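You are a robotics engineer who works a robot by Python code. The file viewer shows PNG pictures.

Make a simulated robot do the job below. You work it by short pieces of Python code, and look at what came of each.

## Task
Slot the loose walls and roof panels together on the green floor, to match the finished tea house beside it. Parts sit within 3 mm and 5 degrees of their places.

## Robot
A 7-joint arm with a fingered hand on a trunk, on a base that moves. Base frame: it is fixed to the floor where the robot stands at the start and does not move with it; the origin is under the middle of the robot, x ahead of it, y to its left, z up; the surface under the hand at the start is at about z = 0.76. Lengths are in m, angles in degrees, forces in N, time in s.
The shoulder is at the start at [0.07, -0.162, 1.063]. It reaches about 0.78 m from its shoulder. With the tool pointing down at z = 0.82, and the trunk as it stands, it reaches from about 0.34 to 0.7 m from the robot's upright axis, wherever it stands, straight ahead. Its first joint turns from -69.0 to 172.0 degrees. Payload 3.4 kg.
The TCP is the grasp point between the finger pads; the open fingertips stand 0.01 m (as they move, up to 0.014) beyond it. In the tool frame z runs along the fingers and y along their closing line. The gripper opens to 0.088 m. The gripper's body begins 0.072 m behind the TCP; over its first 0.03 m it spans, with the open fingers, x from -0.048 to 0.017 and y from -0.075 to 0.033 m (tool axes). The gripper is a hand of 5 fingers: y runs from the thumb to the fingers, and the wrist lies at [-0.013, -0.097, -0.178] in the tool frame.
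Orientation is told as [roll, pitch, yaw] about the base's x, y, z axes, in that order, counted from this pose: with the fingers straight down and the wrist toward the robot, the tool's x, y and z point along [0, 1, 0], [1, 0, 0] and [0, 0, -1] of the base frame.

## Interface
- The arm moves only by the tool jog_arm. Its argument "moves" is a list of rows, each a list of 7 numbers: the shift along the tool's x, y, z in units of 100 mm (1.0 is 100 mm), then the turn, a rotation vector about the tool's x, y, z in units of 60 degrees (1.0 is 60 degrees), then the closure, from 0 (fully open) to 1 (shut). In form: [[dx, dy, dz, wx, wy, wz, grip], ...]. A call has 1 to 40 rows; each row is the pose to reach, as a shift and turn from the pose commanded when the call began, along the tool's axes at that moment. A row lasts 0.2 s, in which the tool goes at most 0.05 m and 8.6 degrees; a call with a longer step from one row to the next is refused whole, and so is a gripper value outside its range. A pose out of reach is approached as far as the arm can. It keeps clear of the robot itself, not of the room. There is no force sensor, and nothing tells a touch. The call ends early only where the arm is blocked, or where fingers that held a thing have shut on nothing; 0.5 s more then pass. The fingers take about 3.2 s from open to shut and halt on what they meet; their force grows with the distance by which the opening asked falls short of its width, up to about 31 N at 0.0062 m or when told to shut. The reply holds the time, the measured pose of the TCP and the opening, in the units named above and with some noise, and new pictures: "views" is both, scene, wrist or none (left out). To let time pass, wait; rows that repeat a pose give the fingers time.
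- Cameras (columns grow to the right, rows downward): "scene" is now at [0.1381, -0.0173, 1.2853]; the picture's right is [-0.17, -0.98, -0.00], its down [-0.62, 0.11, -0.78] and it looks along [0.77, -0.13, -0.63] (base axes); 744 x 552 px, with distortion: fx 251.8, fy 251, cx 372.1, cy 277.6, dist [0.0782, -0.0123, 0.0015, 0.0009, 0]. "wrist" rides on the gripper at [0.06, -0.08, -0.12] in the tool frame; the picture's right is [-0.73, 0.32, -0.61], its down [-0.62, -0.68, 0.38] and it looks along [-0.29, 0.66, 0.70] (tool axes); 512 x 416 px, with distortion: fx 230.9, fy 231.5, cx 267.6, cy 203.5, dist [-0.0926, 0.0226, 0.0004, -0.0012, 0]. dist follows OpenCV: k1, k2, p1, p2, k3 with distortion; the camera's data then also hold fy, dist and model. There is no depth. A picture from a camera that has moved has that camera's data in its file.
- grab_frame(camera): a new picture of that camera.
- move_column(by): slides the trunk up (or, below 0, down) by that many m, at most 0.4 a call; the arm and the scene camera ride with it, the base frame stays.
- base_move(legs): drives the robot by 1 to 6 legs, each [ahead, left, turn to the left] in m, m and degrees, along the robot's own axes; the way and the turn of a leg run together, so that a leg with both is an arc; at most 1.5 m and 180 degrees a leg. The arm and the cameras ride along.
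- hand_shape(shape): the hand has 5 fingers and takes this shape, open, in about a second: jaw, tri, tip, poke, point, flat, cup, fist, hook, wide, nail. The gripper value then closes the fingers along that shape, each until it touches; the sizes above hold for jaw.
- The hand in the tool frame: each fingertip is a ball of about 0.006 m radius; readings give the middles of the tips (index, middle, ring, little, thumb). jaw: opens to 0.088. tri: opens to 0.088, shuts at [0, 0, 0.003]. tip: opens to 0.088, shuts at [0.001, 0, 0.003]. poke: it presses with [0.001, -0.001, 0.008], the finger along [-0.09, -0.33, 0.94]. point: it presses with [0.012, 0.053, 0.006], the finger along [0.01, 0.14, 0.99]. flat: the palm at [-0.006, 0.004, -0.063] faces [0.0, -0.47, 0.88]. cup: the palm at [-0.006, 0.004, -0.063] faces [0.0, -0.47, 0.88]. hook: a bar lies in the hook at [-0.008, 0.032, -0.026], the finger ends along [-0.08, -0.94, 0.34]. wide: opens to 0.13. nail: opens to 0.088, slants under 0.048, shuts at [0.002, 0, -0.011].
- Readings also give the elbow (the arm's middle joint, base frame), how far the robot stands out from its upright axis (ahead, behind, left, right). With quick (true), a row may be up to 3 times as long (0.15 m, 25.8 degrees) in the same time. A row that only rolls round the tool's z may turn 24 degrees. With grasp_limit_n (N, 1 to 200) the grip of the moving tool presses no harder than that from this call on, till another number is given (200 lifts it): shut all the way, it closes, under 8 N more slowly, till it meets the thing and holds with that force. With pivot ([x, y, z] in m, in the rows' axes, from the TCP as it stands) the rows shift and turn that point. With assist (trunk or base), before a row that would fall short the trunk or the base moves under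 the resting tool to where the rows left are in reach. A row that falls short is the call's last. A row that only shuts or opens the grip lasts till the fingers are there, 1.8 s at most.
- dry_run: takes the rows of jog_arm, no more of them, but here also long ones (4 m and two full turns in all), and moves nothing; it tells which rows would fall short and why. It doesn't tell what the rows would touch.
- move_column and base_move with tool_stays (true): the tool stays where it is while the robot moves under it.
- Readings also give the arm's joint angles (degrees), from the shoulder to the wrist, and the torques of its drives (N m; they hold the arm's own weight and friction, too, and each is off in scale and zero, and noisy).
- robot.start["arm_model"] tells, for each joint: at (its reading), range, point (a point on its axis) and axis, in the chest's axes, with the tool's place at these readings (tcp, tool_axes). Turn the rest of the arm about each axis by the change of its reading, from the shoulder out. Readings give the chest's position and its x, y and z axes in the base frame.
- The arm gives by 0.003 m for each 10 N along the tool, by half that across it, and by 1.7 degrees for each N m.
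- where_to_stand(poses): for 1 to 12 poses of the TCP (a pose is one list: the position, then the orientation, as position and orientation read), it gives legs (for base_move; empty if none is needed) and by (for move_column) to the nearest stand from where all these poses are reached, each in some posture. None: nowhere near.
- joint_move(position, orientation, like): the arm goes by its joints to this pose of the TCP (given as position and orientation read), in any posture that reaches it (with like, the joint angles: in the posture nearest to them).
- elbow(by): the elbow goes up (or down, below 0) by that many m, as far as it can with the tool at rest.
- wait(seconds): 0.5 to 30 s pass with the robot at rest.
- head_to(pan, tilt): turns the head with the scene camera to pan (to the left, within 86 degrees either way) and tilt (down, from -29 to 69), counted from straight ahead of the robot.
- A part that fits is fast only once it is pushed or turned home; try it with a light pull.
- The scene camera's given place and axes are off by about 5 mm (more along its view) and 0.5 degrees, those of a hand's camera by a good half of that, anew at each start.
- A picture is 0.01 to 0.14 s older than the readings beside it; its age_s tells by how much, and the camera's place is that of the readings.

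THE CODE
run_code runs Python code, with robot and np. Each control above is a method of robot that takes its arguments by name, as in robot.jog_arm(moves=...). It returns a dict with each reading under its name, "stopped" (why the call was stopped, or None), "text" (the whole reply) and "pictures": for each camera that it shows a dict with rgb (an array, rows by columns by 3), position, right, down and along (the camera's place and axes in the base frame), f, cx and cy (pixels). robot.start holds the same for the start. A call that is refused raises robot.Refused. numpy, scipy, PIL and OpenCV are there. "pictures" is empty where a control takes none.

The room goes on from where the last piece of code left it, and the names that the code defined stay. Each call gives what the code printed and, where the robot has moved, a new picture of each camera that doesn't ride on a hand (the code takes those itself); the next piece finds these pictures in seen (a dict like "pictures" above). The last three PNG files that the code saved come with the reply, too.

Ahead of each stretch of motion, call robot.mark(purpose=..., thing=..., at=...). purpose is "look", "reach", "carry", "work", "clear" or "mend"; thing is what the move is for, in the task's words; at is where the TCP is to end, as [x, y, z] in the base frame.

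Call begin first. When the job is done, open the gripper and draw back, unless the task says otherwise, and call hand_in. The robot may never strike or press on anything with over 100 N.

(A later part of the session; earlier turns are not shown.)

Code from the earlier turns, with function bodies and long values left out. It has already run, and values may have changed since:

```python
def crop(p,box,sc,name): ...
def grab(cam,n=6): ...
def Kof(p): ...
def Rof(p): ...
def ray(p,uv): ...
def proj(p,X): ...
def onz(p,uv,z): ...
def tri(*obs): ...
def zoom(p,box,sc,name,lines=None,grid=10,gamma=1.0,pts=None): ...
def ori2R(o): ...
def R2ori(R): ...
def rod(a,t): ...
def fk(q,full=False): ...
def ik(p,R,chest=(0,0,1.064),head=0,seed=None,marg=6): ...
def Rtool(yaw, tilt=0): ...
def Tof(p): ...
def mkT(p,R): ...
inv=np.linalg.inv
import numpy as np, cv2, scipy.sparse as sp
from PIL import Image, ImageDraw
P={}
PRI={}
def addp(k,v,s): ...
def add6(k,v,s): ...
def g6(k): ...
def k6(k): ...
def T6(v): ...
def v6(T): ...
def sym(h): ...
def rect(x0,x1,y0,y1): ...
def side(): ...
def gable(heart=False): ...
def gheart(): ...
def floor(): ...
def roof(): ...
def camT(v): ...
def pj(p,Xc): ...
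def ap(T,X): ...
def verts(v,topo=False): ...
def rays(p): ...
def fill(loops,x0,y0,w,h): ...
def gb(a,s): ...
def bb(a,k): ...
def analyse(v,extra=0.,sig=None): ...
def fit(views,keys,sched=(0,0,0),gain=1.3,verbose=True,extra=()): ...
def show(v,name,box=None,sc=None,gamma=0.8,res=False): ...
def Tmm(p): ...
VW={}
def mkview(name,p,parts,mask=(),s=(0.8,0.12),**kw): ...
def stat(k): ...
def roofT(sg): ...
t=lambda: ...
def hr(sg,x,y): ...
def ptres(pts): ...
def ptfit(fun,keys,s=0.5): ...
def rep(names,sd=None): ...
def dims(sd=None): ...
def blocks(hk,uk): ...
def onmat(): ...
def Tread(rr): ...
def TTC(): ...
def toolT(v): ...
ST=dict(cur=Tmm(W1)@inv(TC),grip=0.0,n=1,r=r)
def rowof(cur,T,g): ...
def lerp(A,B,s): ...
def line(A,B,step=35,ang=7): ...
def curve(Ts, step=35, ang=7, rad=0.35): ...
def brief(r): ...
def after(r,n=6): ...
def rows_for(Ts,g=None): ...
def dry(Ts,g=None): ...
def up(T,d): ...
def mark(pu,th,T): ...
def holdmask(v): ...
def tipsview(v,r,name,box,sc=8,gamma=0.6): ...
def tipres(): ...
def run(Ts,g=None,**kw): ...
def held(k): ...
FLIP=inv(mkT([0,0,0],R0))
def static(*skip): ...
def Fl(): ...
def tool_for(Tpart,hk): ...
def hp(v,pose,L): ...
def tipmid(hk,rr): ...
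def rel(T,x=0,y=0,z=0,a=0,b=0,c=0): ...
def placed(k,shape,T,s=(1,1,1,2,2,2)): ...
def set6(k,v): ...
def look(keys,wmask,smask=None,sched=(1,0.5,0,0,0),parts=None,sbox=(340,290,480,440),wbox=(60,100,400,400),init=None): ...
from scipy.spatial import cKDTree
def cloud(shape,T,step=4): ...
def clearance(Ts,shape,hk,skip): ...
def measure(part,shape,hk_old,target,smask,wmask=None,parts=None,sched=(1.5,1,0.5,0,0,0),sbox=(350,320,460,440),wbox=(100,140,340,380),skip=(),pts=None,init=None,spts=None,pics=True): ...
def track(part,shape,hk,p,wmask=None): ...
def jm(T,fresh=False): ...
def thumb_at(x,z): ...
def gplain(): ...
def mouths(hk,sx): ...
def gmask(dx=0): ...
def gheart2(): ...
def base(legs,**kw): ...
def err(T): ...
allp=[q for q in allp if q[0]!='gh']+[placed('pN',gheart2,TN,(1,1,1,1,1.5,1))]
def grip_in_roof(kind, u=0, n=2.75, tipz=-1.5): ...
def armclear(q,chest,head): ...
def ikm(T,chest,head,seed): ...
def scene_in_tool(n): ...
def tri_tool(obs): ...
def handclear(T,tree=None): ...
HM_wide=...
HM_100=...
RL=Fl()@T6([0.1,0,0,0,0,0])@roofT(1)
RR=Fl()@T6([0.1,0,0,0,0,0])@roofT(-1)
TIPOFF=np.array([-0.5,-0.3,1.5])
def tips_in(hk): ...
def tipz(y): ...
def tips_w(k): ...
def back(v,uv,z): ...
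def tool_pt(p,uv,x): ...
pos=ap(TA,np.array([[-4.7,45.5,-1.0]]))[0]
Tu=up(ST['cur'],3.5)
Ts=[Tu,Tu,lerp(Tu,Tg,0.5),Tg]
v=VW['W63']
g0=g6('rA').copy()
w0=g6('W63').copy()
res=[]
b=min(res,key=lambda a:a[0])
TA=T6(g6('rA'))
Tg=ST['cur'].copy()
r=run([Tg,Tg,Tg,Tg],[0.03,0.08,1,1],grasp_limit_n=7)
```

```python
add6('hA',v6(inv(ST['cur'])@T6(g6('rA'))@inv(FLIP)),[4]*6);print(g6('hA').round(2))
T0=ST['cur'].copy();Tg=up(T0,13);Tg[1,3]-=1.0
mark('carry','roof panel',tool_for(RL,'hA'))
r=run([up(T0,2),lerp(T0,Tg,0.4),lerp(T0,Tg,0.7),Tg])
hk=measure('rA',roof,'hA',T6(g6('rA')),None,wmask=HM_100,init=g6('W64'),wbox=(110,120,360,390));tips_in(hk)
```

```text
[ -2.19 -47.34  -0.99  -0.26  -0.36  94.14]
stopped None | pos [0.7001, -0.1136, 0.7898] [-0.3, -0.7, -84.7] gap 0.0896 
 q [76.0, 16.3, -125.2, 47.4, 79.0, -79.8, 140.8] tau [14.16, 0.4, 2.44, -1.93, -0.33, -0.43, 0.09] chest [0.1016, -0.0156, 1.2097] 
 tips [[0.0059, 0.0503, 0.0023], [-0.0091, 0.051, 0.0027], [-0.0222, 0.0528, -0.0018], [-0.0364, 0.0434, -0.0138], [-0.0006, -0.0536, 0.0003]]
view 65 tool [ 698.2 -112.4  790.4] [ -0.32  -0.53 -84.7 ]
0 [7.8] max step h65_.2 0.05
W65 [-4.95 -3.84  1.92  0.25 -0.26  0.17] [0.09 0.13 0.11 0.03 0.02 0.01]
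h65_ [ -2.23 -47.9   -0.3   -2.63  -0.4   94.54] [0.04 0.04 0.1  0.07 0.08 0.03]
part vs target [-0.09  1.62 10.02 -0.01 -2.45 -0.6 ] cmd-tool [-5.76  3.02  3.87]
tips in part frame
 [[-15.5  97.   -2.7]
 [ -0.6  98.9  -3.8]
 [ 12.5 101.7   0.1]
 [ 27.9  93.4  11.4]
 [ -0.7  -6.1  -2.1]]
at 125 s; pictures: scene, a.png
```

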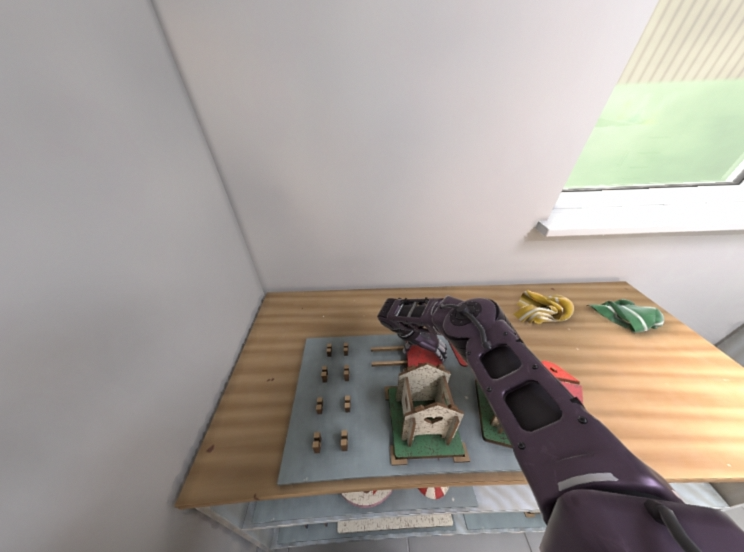

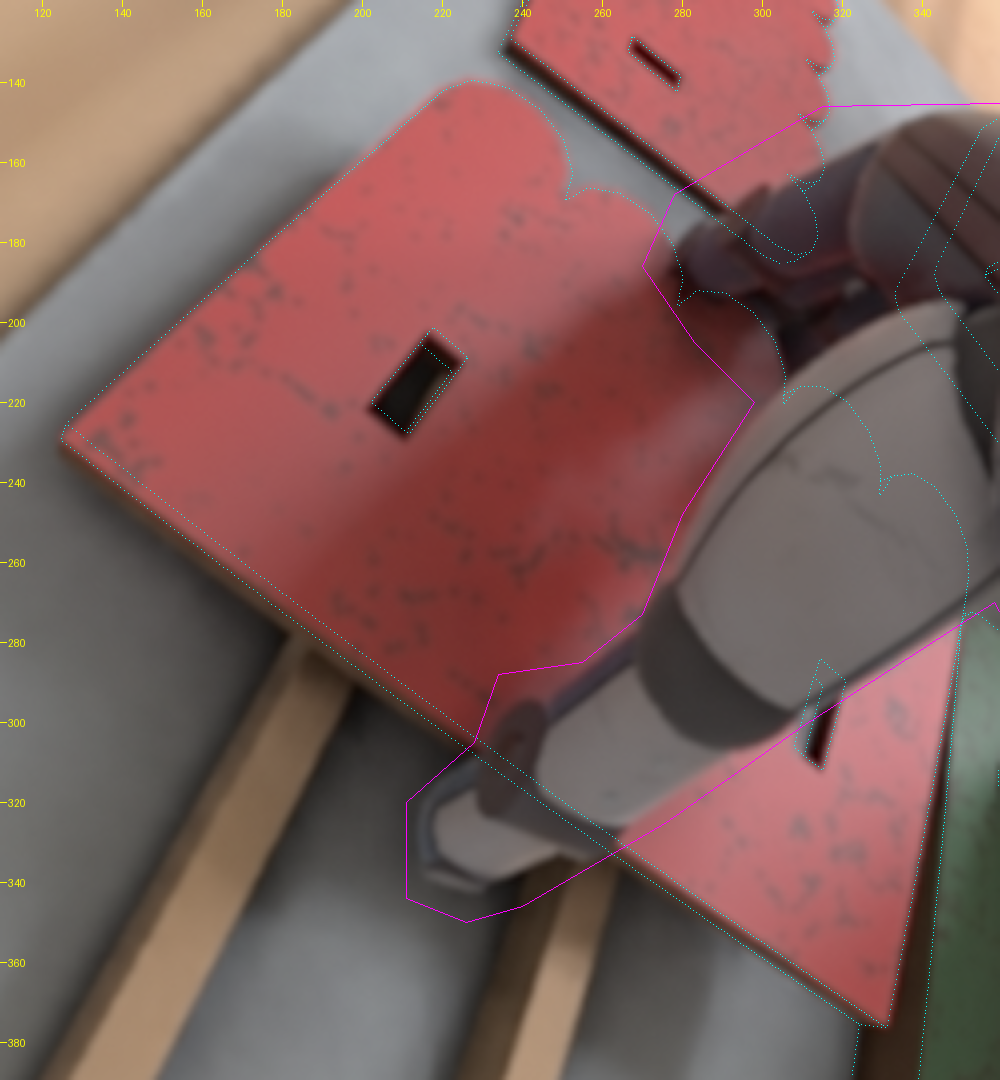

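```python
def multi(vv,hk,extra=(),starts=None,sched=(1,0.5,0,0,0)):
    ks=k6(hk)+sum([k6(v['name']) for v in vv],[])+list(extra)
    x0={k:P[k] for k in ks};g0=g6(hk).copy();res=[]
    for d in starts or [(0,0,0),(0,-1.3,0),(0,1.3,0),(0,-1,-1.5),(0,1,1.5)]:
        P.update(x0);set6(hk,g0+np.r_[d,np.zeros(6-len(d))])
        fit(vv,ks,sched=sched,gain=1.2,verbose=False);e=np.sqrt(sum(analyse(v)['rms']**2 for v in vv));res.append((e,{k:P[k] for k in ks}));print(round(e,2),g6(hk).round(2))
    P.update(min(res,key=lambda a:a[0])[1]);ST['cur']=toolT(vv[0])
multi([VW['W65']],hk);tips_in(hk)
cur=ST['cur'].copy();W0=ST['W']
r=robot.wait(seconds=1.5);after(r);ST['cur']=cur
d=np.abs(ST['W']['rgbf']-W0['rgbf']).mean(2)
Image.fromarray(np.clip(d*8,0,255).astype(np.uint8)).resize((1024,832)).save('b.png')
hk=measure('rA',roof,hk,T6(g6('rA')),None,wmask=HM_100,init=g6('W65'),wbox=(110,120,360,390),sched=(0.5,0,0,0));tips_in(hk)
```

```text
7.49 [ -2.37 -48.05  -0.06  -2.71  -0.14  94.34]
6.19 [ -2.77 -48.46   0.36  -2.77   0.37  93.74]
7.92 [ -2.77 -46.81   0.54  -3.13   0.    93.91]
6.27 [ -2.74 -48.38   0.44  -2.86   0.46  93.79]
7.71 [ -2.26 -47.89  -0.21  -2.67  -0.36  94.51]
tips in part frame
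 [[-14.8  97.7  -3.4]
 [  0.1  99.4  -4.5]
 [ 13.3 102.   -0.6]
 [ 28.6  93.7  10.7]
 [ -1.4  -5.6  -1.3]]
stopped None | pos [0.7004, -0.1116, 0.7904] [-0.1, -0.7, -84.5] gap 0.0896 
 q [76.1, 16.3, -125.1, 47.6, 79.0, -79.9, 140.9] tau [14.79, 0.85, 2.36, -1.64, -0.38, -0.43, 0.07] chest [0.1016, -0.0157, 1.2097] 
 tips [[0.0059, 0.0503, 0.0023], [-0.0091, 0.051, 0.0027], [-0.0222, 0.0528, -0.0018], [-0.0364, 0.0434, -0.0138], [-0.0006, -0.0536, 0.0003]]
view 66 tool [ 699.3 -113.1  791.9] [ -0.15  -0.56 -84.74]
0 [6.2] max step W66.2 0.03
W66 [-5.4  -2.07  1.63  0.19 -0.17 -0.02] [0.09 0.13 0.11 0.03 0.02 0.01]
h66_ [ -2.77 -48.46   0.34  -2.74   0.31  93.72] [0.03 0.04 0.09 0.06 0.08 0.03]
part vs target [ 0.55  0.36 10.25  0.7  -2.6   0.19] cmd-tool [-5.7   2.27  3.  ]
tips in part frame
 [[-14.7  97.7  -3.3]
 [  0.2  99.4  -4.4]
 [ 13.3 102.   -0.6]
 [ 28.7  93.6  10.8]
 [ -1.4  -5.5  -1.4]]
at 127 s; pictures: scene, b.png, a.png
```

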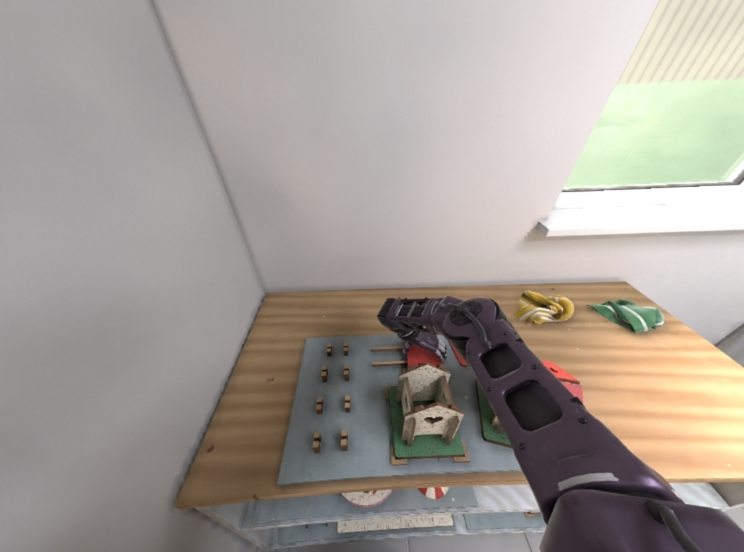

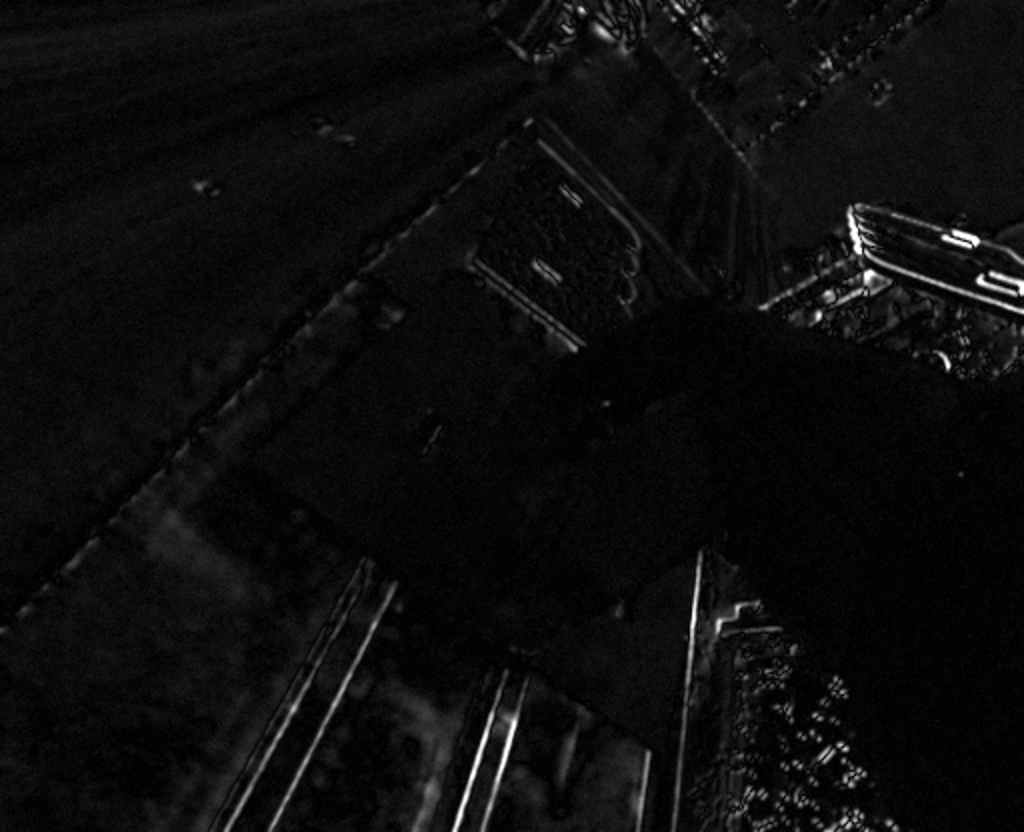

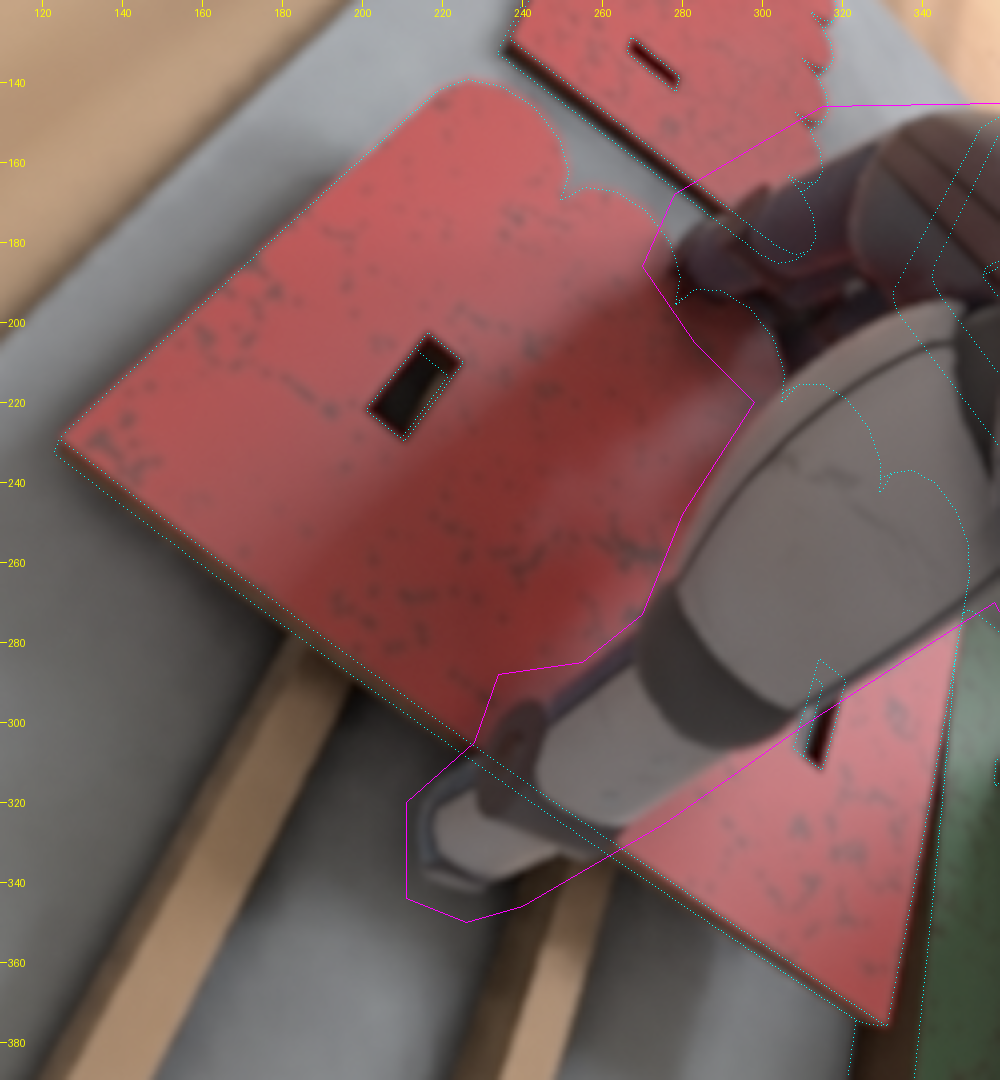

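```python
def rows_for(Ts,g=None):
    g0=ST['grip'];n=len(Ts)
    gs=[g0]*n if g is None else (list(g) if np.ndim(g) else list(np.linspace(g0,g,n+1)[1:]))
    rows=[rowof(ST['cur'],T,x) for T,x in zip(Ts,gs)];last=np.zeros(3)
    for r in rows:
        w=np.array(r[3:6]);a=np.linalg.norm(w)
        if a>1e-6:
            w2=w*(a-6)/a
            if np.linalg.norm(w2-last)<np.linalg.norm(w-last): w=w2
        r[3:6]=[float(x) for x in w];last=w
    return rows
T0=ST['cur'].copy()
Th=tool_for(rel(RL,0,0,24),hk)
Ts=curve([T0,mkT([716,-115,880],Rtool(-55)),mkT([690,-60,985],Rtool(-5)),mkT([580,-5,1000],Rtool(60,-18)),tool_for(rel(RL,0,0,70),hk),Th],step=20,ang=6.5)
print(len(Ts),Th[:3,3].round(1),R2ori(Th[:3,:3]).round(1))
clearance(Ts,roof,hk,['rA'])
print([int(handclear(T).min()) for T in Ts])
try: dry(Ts)
except Exception as e: print(e)
# fingertips at the seat against the walls
X=ap(tool_for(RL,hk),np.array(ST['r']['fingertips'])*1000+TIPOFF)
for q in static('rA'):
    if q[0][0]=='p': print(q[0],cKDTree(cloud(q[1],q[2](None))).query(X)[0].round(1))
```

```text
31 [512.3 -45.8 930.1] [  5.4  35.  101.9]
[(39, 'fl_'), (44, 'pR'), (44, 'pR'), (42, 'pR'), (38, 'pR'), (35, 'pR'), (38, 'pR'), (46, 'pF'), (49, 'pF'), (56, 'pF'), (64, 'pF'), (71, 'pF'), (74, 'pF'), (75, 'pF'), (74, 'pF'), (74, 'pF'), (73, 'pF'), (74, 'pF'), (75, 'pF'), (77, 'pF'), (79, 'pF'), (80, 'pF'), (79, 'pF'), (78, 'pF'), (74, 'pF'), (70, 'pF'), (66, 'pF'), (61, 'pF'), (53, 'pF'), (34, 'pF'), (14, 'pF')]
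[71, 73, 79, 85, 86, 79, 74, 72, 70, 69, 68, 69, 69, 68, 69, 69, 70, 73, 76, 79, 82, 84, 85, 86, 85, 83, 82, 81, 75, 59, 45]
every row is in reach
fingertips at the last pose, as now bent (base frame): [[0.494, -0.005, 0.903], [0.509, -0.002, 0.9], [0.522, 0.004, 0.902], [0.536, 0.006, 0.916], [0.517, -0.086, 0.964]]
pL [32.9 33.7 38.1 37.8 62.3]
pR [118.5 119.2 123.6 123.2  55.4]
pF [57.5 44.2 35.9 26.6 41.3]
pN [32.  45.  58.7 72.7 38.3]
at 127 s; pictures: scene
```

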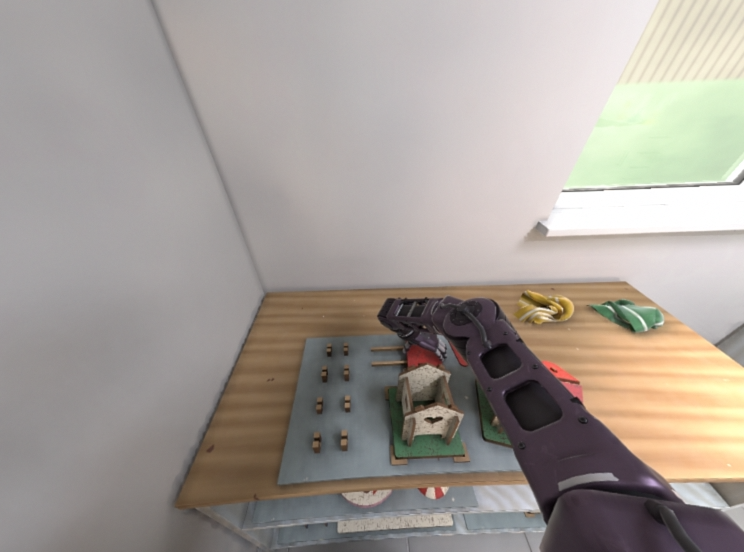

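```python
def ease(T0,Ts):
    return [lerp(T0,Ts[0],0.35)]+Ts[:-1]+[lerp(Ts[-2],Ts[-1],0.65),Ts[-1]]
Th=tool_for(rel(RL,0,0,27),hk)
Ts=ease(T0,curve([T0,mkT([716,-115,880],Rtool(-55)),mkT([690,-60,975],Rtool(-5)),mkT([580,-10,990],Rtool(60,-18)),tool_for(rel(RL,0,0,62),hk),Th],step=20,ang=6.5))
clearance(Ts,roof,hk,['rA'])
t=robot.dry_run(moves=rows_for(Ts))['text'];print(t)
if t.startswith('every row'):
    mark('carry','roof panel',tool_for(RL,hk))
    r=run(Ts)
    track('rA',roof,hk,ST['W'],HM_100);tips_in('hT')
    zoom(ST['W'],(0,0,512,416),2,'a.png',grid=50)
    zoom(ST['S'],(320,280,500,440),6,'b.png',grid=20)
```

```text
[(29, 'fl_'), (39, 'fl_'), (44, 'pR'), (44, 'pR'), (42, 'pR'), (38, 'pR'), (35, 'pR'), (36, 'pR'), (42, 'pR'), (47, 'pF'), (52, 'pF'), (58, 'pF'), (64, 'pF'), (68, 'pF'), (68, 'pF'), (67, 'pF'), (66, 'pF'), (65, 'pF'), (64, 'pF'), (65, 'pF'), (66, 'pF'), (68, 'pF'), (69, 'pF'), (69, 'pF'), (68, 'pF'), (65, 'pF'), (62, 'pF'), (58, 'pF'), (55, 'pF'), (50, 'pF'), (36, 'pF'), (24, 'pF'), (17, 'pF')]
every row is in reach
fingertips at the last pose, as now bent (base frame): [[0.494, -0.003, 0.905], [0.509, -0.001, 0.903], [0.522, 0.006, 0.904], [0.536, 0.007, 0.918], [0.517, -0.085, 0.966]]
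stopped None | pos [0.5086, -0.0432, 0.9336] [5.7, 34.9, 101.7] gap 0.0929 
 q [105.0, 35.3, -125.3, 114.1, 96.5, -60.0, -11.7] tau [11.29, 0.03, 4.3, -0.12, 0.01, 0.06, 0.09] chest [0.1012, -0.0159, 1.209] 
 tips [[0.005, 0.0488, 0.0017], [-0.0103, 0.0513, 0.003], [-0.0222, 0.0528, -0.0018], [-0.0364, 0.0434, -0.0138], [0.0001, -0.0522, 0.0005]]
view 67 tool [508.  -40.9 934.3] [  5.67  35.05 101.62]
[ -2.94 -47.89  -0.63  -0.81  -0.28  94.  ] 9.0
tips in part frame
 [[-14.2  95.7  -3.2]
 [  0.9  99.2  -4.7]
 [ 12.7 101.5  -0. ]
 [ 27.7  93.1  11.7]
 [ -2.3  -4.8  -2.6]]
at 134 s; pictures: scene, a.png, b.png
```

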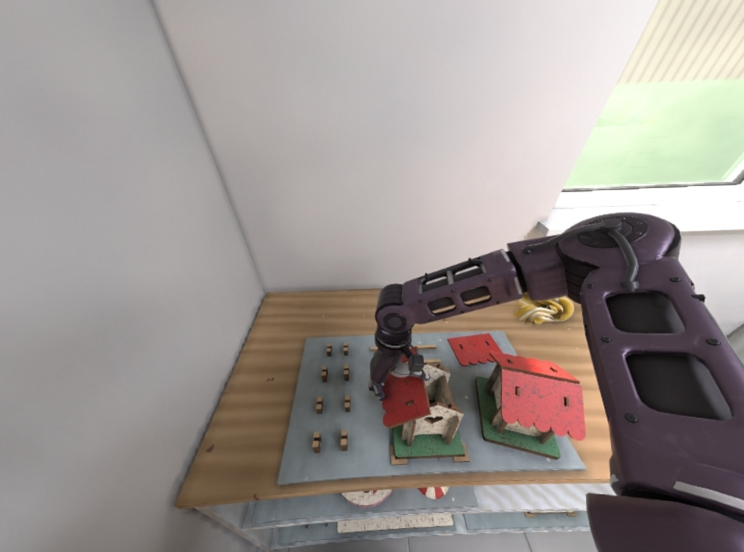

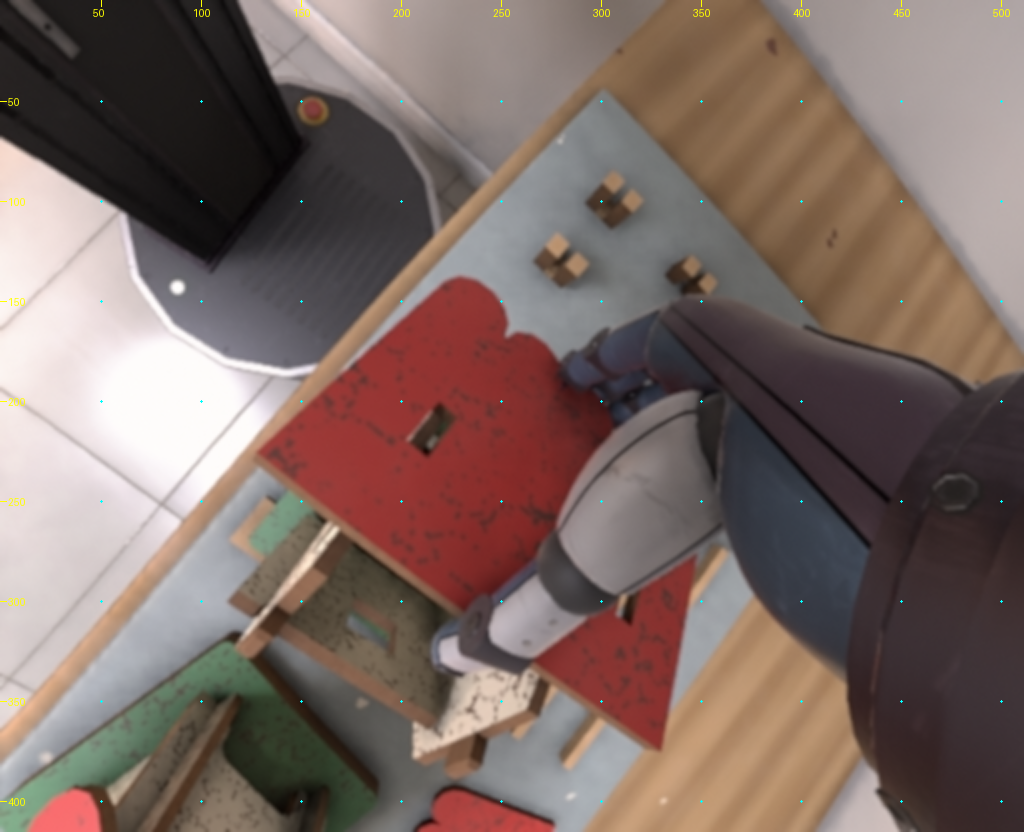

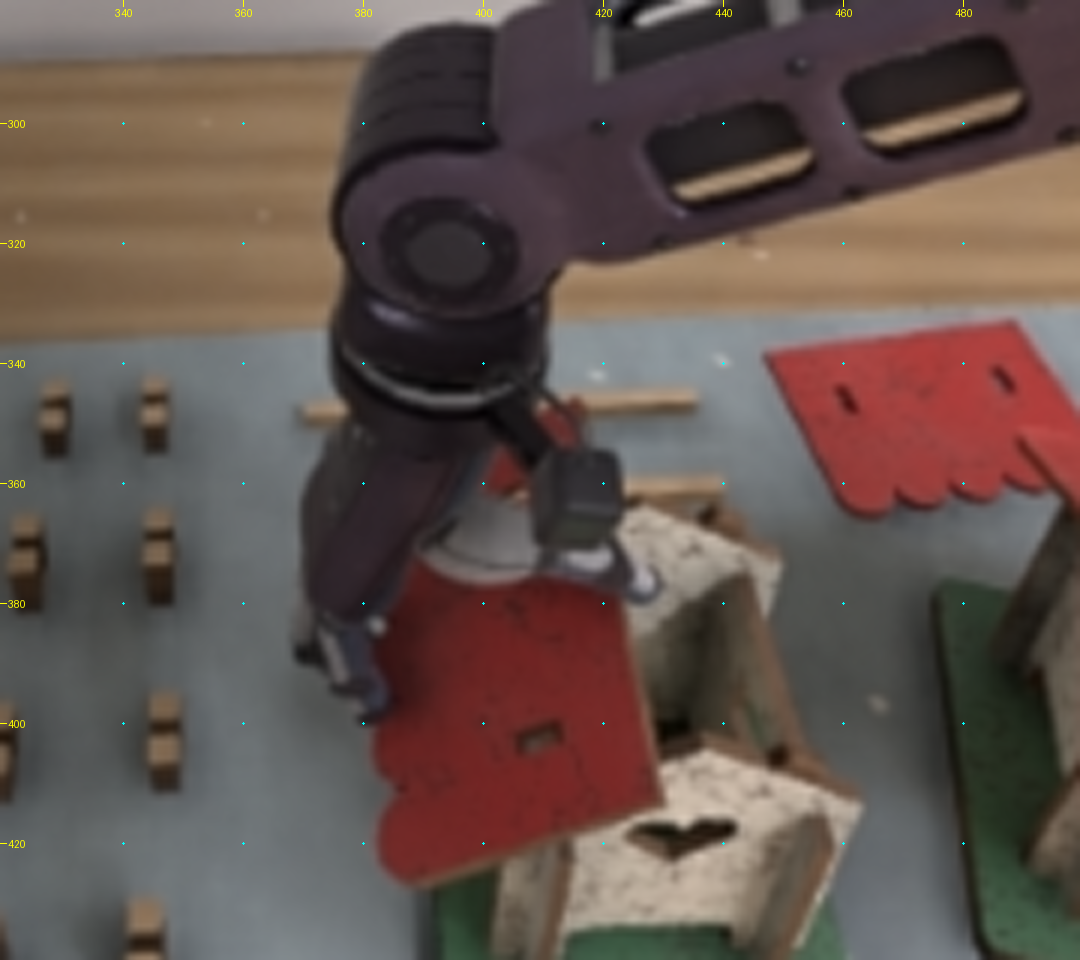

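```python
sm=[(366,392),(368,355),(373,320),(376,284),(420,275),(520,255),(520,305),(413,327),(412,345),(416,353),(425,354),(425,368),(432,376),(429,382),(410,377),(400,379),(390,375),(385,385),(386,399),(378,401)]
hk=measure('rA',roof,'hT',RL,sm,wmask=HM_100,init=[0,0,0],wbox=(100,70,380,416),sbox=(360,330,480,470))
multi([VW['W67'],VW['S67']],hk)
print(err(RL).round(2),g6('W67').round(2),g6('S67').round(2))
show(VW['W67'],'a.png',box=(100,70,380,416),sc=4);show(VW['S67'],'b.png',box=(360,330,480,470),sc=8)
```

```text
0 [8.2, 9.2] max step S67.1 0.05
W67 [ 1.1   1.84  0.74  0.12 -0.1   0.08] [0.08 0.07 0.05 0.01 0.02 0.01]
S67 [ 0.2  -0.93 -0.04  0.07 -0.03 -0.  ] [0.31 0.26 0.21 0.02 0.02 0.02]
h67_ [ -2.96 -47.9   -0.66  -0.79  -0.3   93.99] [0.04 0.04 0.1  0.07 0.08 0.03]
part vs target [-1.85  2.39 30.68 -0.68  2.57 -0.45] cmd-tool [-2.26  1.04  2.62]
12.3 [ -2.96 -47.9   -0.66  -0.79  -0.3   93.99]
12.31 [ -2.92 -48.02  -0.7   -0.74  -0.29  94.03]
12.33 [ -2.96 -47.79  -0.57  -0.85  -0.26  93.98]
12.28 [ -2.96 -47.93  -0.69  -0.76  -0.32  93.99]
12.31 [ -2.95 -47.86  -0.6   -0.82  -0.27  93.98]
[-1.83  2.37 30.72 -0.7   2.61 -0.45] [ 1.12  1.85  0.74  0.12 -0.1   0.08] [ 0.21 -0.95 -0.03  0.07 -0.03 -0.  ]
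at 134 s; pictures: a.png, b.png
```

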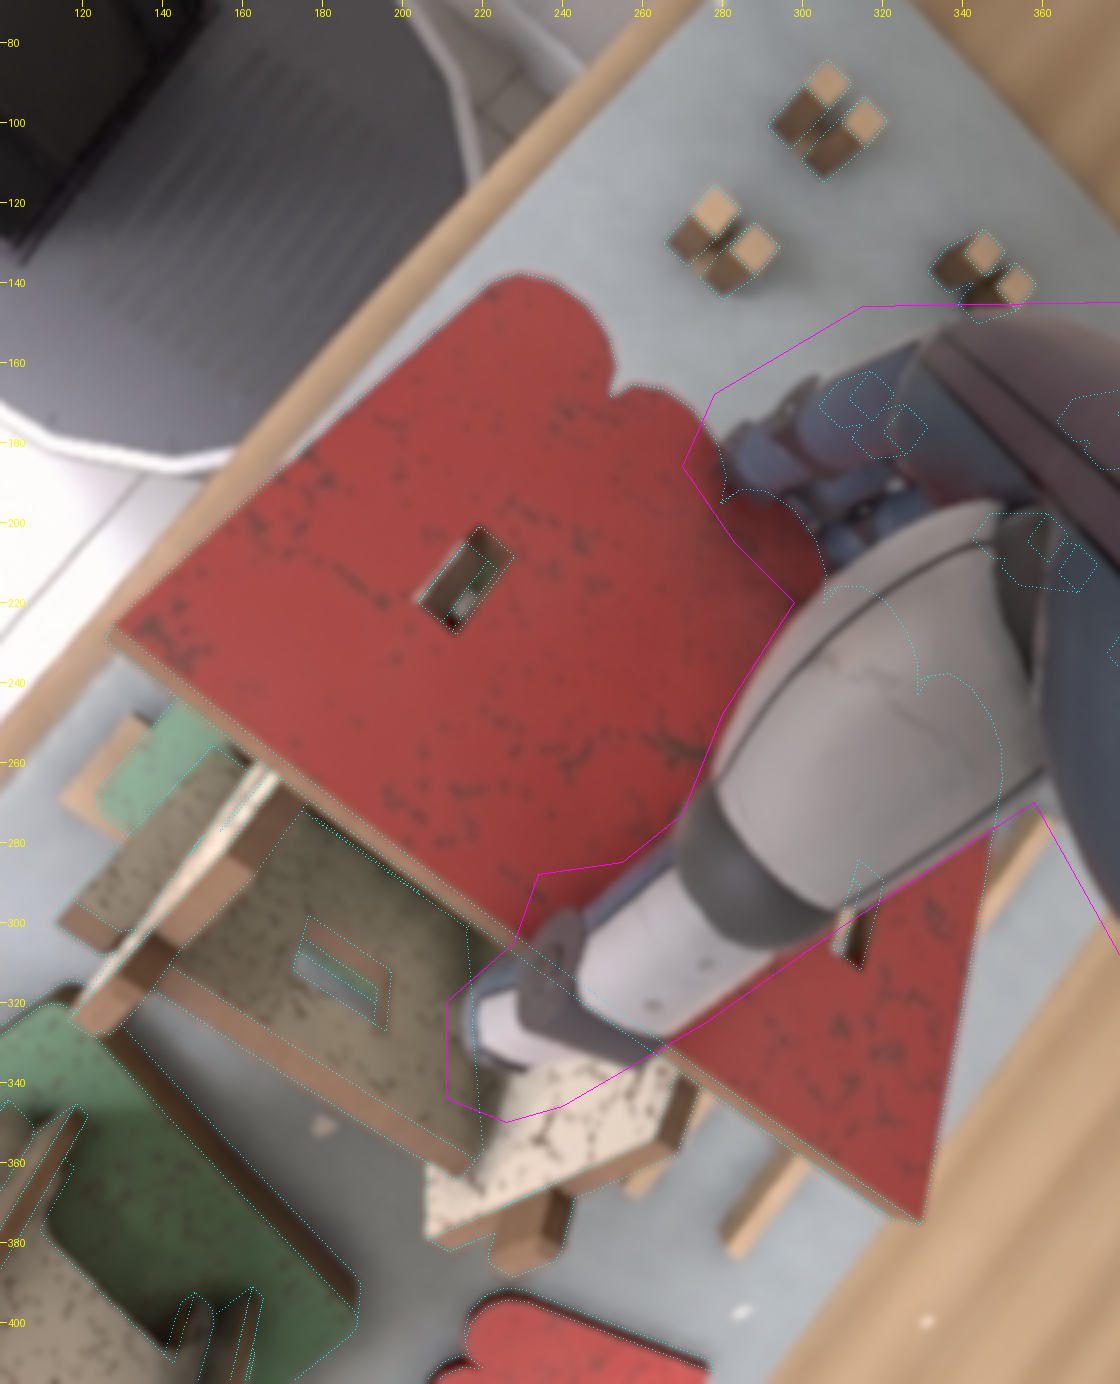

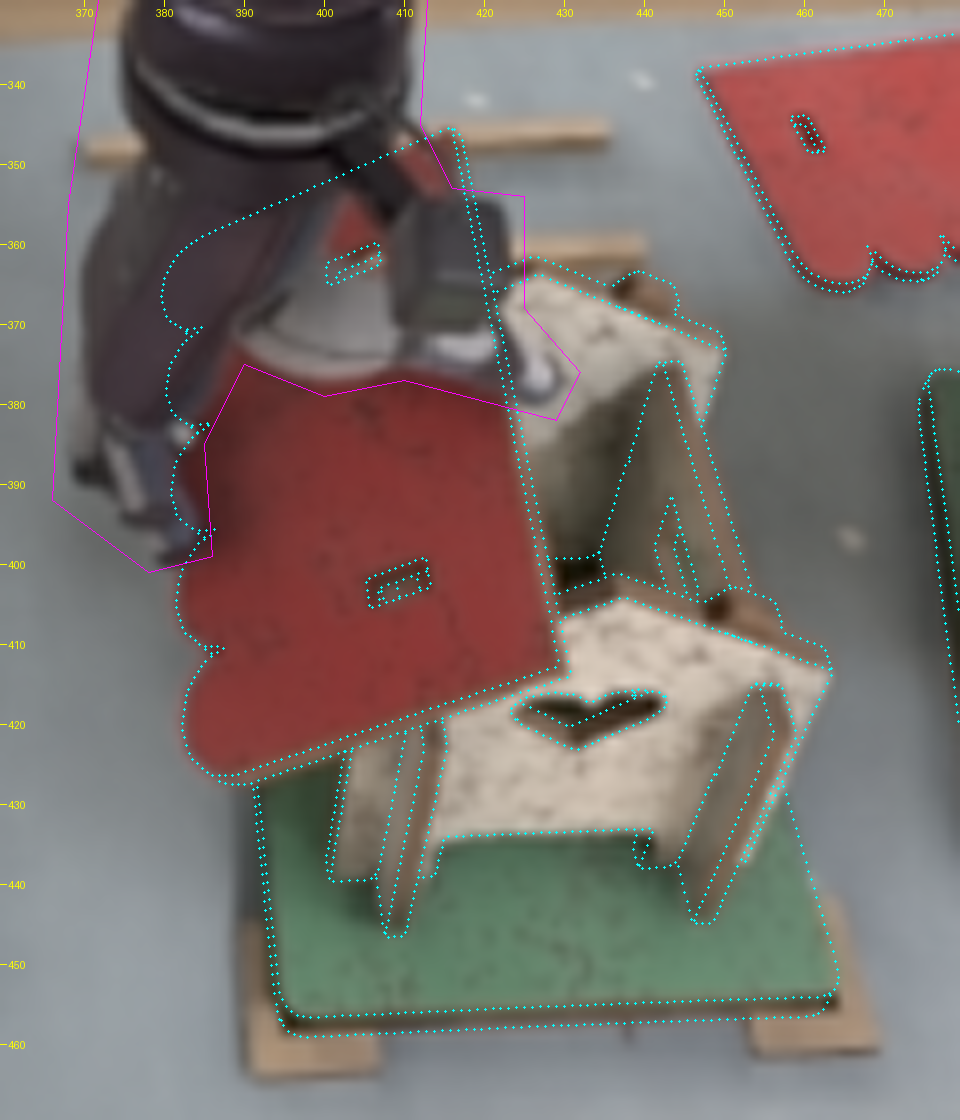

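```python
def partT(k): return [q for q in allp if q[0]==k][0][2](None)
def tabs(T,sg=1):
    # centres of the tab tops in frame T
    out=[]
    for k,sh in(('pN',gheart2),('pF',gplain)):
        c=ap(inv(RL if sg>0 else RR),cloud(sh,partT(k),0.5));m=(c[:,2]>6)&(c[:,1]>10)
        c=ap(inv(T)@(RL if sg>0 else RR),c[m]);lo,hi=c.min(0),c.max(0);out.append(np.r_[(lo+hi)[:2]/2,hi[2]])
        print(k,'u',lo[0].round(2),hi[0].round(2),'s',lo[1].round(2),hi[1].round(2),'top',hi[2].round(2))
    return np.array(out)
print({k:round(float(P[k]),2) for k in P if '.' not in k})
print(g6('pN').round(2),g6('pF').round(2));print(tabs(RL))
vv=[VW['W67'],VW['S67'],VW['W53'],VW['S53']]
print([q[0] for q in VW['W53']['parts']])
for v in vv[2:]: v['skip']=list(v.get('skip',[]))+['rA']
sd=fit(vv,sum([k6(v['name']) for v in vv],[])+k6(hk)+k6('pN')+k6('pF'),sched=(0,0,0),gain=1.1)
rep(['pN','pF',hk,'W67'],sd);print(tabs(RL));ST['cur']=toolT(VW['W67']);print(err(RL).round(2))
```

```text
{'t': 5.58, 'gs': 42.56, 'sw': 6.31, 'Hs': 116.82, 'sc': 2.22, 'sch': 4.25, 'Ls': 118.06, 'hs': 58.69, 'tw': 40.74, 'tc': 1.25, 'tch': 2.88, 'td': 8.8, 'ww': 25.83, 'wv0': 61.44, 'wv1': 90.5, 'ss': 42.57, 'gw': 5.86, 'Wg': 117.99, 'pitch': 34.93, 'Ha': 158.02, 'gc': 2.24, 'gc2': 2.26, 'gch': 4.55, 'hb': 26.42, 'hg': 58.09, 'hw': 20.2, 'hh': 33.56, 'h0': 76.64, 'gtl': 15.74, 'gth': 10.32, 'gtc': 1.46, 'gtch': 1.67, 'gtd': 36.51, 'gtsk': 0.01, 'Lf': 152.83, 'Wf': 153.08, 'fr': 6.81, 'fl': 41.0, 'fw': 6.3, 'tf': 14.57, 'Lr': 142.18, 'Wr': 98.7, 'rs': 14.04, 'rw': 6.87, 'rl': 16.62, 'rd': 36.14, 'tr': 5.44, 'rgap': 0.37, 'rup': 0.0, 'mat': 764.3, 'bu': 30.38, 'bw': 13.06, 'bd': 11.75, 'bh': 35.27, 'bg': 2.75, 'bhg': 25.82, 'bug': 35.03, 'hb2': 0.01, 'bug2': 25.0, 'dw': 29.0}
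[-42.71   0.15  -0.24   0.32   0.22   0.18] [42.3  0.1  0.   0.1  0.1  0.2]
pN u -45.18 -39.53 s 27.82 43.59 top 9.95
pF u 39.51 45.15 s 28.15 43.93 top 10.3
[[-42.3553  35.7048   9.9513]
 [ 42.3314  36.041   10.2997]]
['fl_', 'rA', 'rB', 'hf', 'hs1', 'hs-1', 'hg1', 'hg-1', 'hr1', 'hr-1', 'pL', 'pR', 'pF', 'pN', 'bw1', 'bgh', 'bw2', 'bg2']
0 [8.2, 9.2, 7.7, 8.7] max step S53.1 0.57
0 [8.1, 9.2, 7.4, 8.6] max step S53.1 0.15
0 [8.1, 9.1, 7.4, 8.6] max step S53.1 0.07
pN [-42.66   0.4   -0.31   0.36   0.18   0.2 ] [0.08 0.16 0.14 0.09 0.03 0.06]
pF [42.2  -0.07  0.01 -0.05  0.19 -0.13] [0.37 0.22 0.21 0.1  0.13 0.11]
h67_ [ -2.96 -47.9   -0.67  -0.78  -0.3   93.98] [0.04 0.04 0.11 0.07 0.08 0.03]
W67 [ 1.19  1.69  0.69  0.1  -0.11  0.07] [0.12 0.09 0.06 0.01 0.02 0.01]
pN u -45.27 -39.61 s 27.96 43.74 top 10.0
pF u 39.86 45.46 s 28.37 44.13 top 10.36
[[-42.4403  35.8502  10.0038]
 [ 42.6637  36.2486  10.3568]]
[-1.88  2.46 30.83 -0.7   2.58 -0.45]
at 134 s; pictures: none, as the robot has not moved
```

```python
RLt=rel(RL,0.22,-0.12,-0.1,0,-0.15,0.22)
r=jm(tool_for(rel(RLt,0,0,13.5),hk),fresh=True)
def shiftm(m,dx,dy): return [(x+dx,y+dy) for x,y in m]
def slots(T):
    H=held(hk)(VW['W%d'%ST['n']]);print('slots vs seat\n',(ap(inv(T)@H,np.array([[-P['gs'],P['rd'],0],[P['gs'],P['rd'],0]]))-[[-P['gs'],P['rd'],0],[P['gs'],P['rd'],0]]).round(2))
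track('rA',roof,hk,ST['W'],HM_100)
hk=measure('rA',roof,'hT',RLt,shiftm(sm,4,3),wmask=HM_100,init=g6('W67'),wbox=(100,120,380,416),sbox=(360,330,480,470));slots(RLt)
```

```text
asked [511.7 -54.9 921. ] [  3.4  34.4 102.5] t 134.9
stopped None | pos [0.5117, -0.0545, 0.9202] [3.6, 34.3, 102.8] gap 0.0929 
 q [102.0, 38.9, -124.0, 115.7, 91.0, -60.4, -13.2] tau [11.62, -0.86, 4.57, -0.57, 0.07, -0.05, 0.19] chest [0.1012, -0.016, 1.2089] 
 tips [[0.005, 0.0488, 0.0017], [-0.0103, 0.0513, 0.003], [-0.0222, 0.0528, -0.0018], [-0.0364, 0.0434, -0.0138], [0.0001, -0.0522, 0.0005]]
view 68 tool [511.3 -54.3 922.3] [  3.61  34.29 102.75]
[ -3.   -47.86  -0.59  -0.81  -0.23  93.92] 7.2
0 [7.3, 9.2] max step S68.1 0.06
W68 [-0.48  2.36  1.89  0.01 -0.09  0.12] [0.07 0.05 0.04 0.01 0.01 0.01]
S68 [ 1.2  -0.93 -0.22  0.07 -0.06  0.03] [0.33 0.27 0.22 0.02 0.02 0.02]
h68_ [ -3.03 -47.91  -0.69  -0.73  -0.29  93.91] [0.03 0.04 0.09 0.06 0.07 0.03]
part vs target [-0.02 -2.05 10.82  0.17  0.11  0.28] cmd-tool [-2.32  4.09  3.48]
slots vs seat
 [[-0.19 -2.26 11.01]
 [-0.2  -1.84 10.84]]
at 135 s; pictures: scene, a.png, b.png
```

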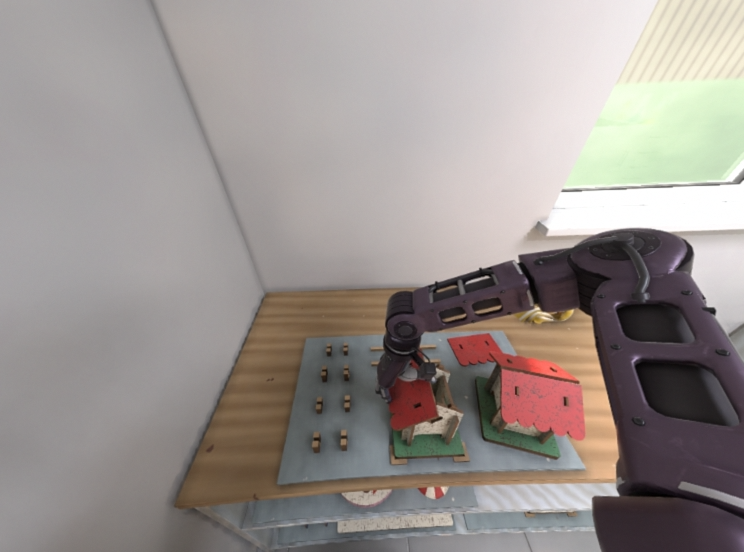

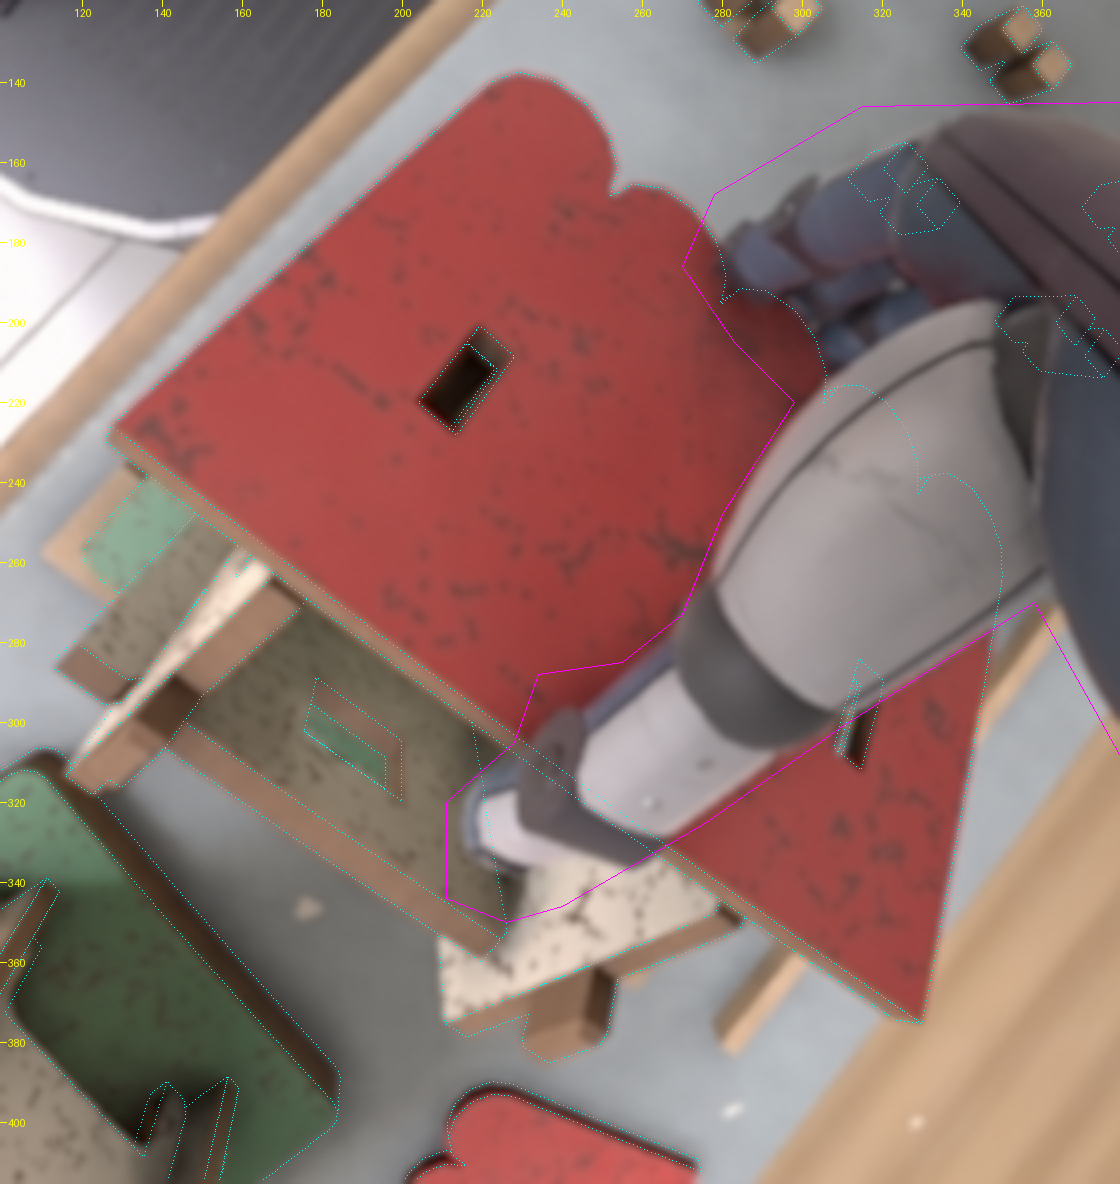

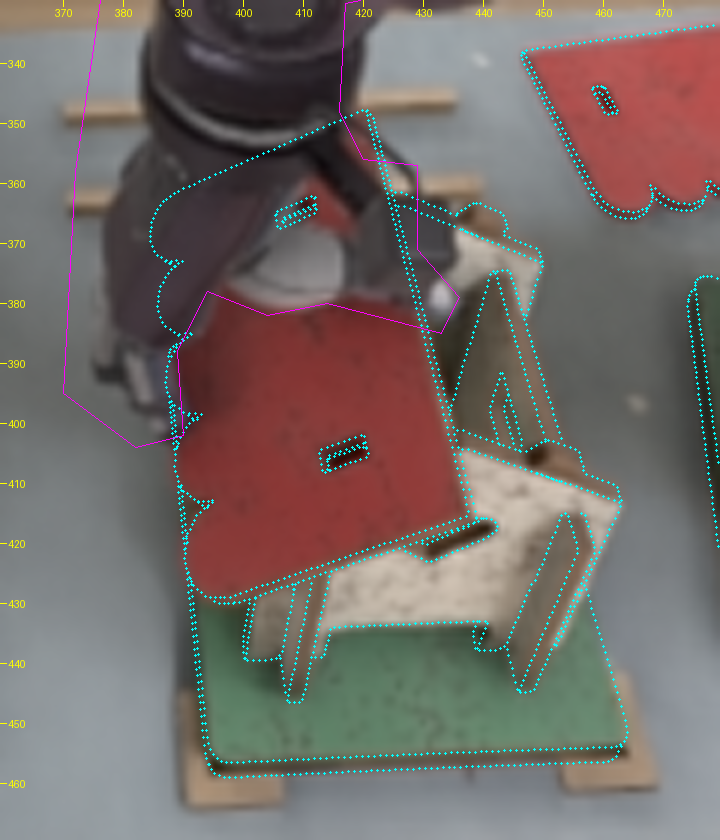

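```python
r=jm(tool_for(rel(RLt,0,0,7.8),hk))
track('rA',roof,hk,ST['W'],HM_100)
hk=measure('rA',roof,'hT',RLt,shiftm(sm,5,4),wmask=HM_100,init=g6('W68'),wbox=(100,120,380,416),sbox=(360,330,480,470));slots(RLt)
zoom(ST['W'],(190,190,240,240),14,'c.png',gamma=0.5)
```

```text
asked [512.  -54.9 917.2] [  3.1  34.6 102.1] t 135.6
stopped None | pos [0.5124, -0.054, 0.9171] [3.0, 34.3, 101.9] gap 0.0929 
 q [99.8, 39.9, -121.5, 115.8, 89.1, -62.1, -12.2] tau [11.63, -0.63, 4.67, -0.27, -0.01, 0.09, 0.13] chest [0.1009, -0.0165, 1.2058] 
 tips [[0.005, 0.0488, 0.0017], [-0.0103, 0.0513, 0.003], [-0.0222, 0.0528, -0.0018], [-0.0364, 0.0434, -0.0138], [0.0001, -0.0522, 0.0005]]
view 69 tool [512.  -54.5 917.7] [  3.16  34.36 101.99]
[ -2.96 -47.84  -0.52  -0.86  -0.18  93.95] 6.9
0 [7.7, 8.8] max step S69.1 0.04
W69 [ 0.26  1.48  1.15 -0.02 -0.08  0.14] [0.07 0.05 0.04 0.01 0.01 0.01]
S69 [ 0.32 -1.02 -0.1   0.06 -0.04  0.01] [0.33 0.27 0.22 0.02 0.02 0.02]
h69_ [ -2.98 -47.89  -0.59  -0.81  -0.22  93.93] [0.03 0.04 0.09 0.06 0.07 0.03]
part vs target [-0.1   0.62  8.09  0.2   0.03 -0.41] cmd-tool [-2.46  3.24  3.44]
slots vs seat
 [[0.16 0.92 8.23]
 [0.15 0.31 8.19]]
at 136 s; pictures: scene, a.png, b.png, c.png
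```

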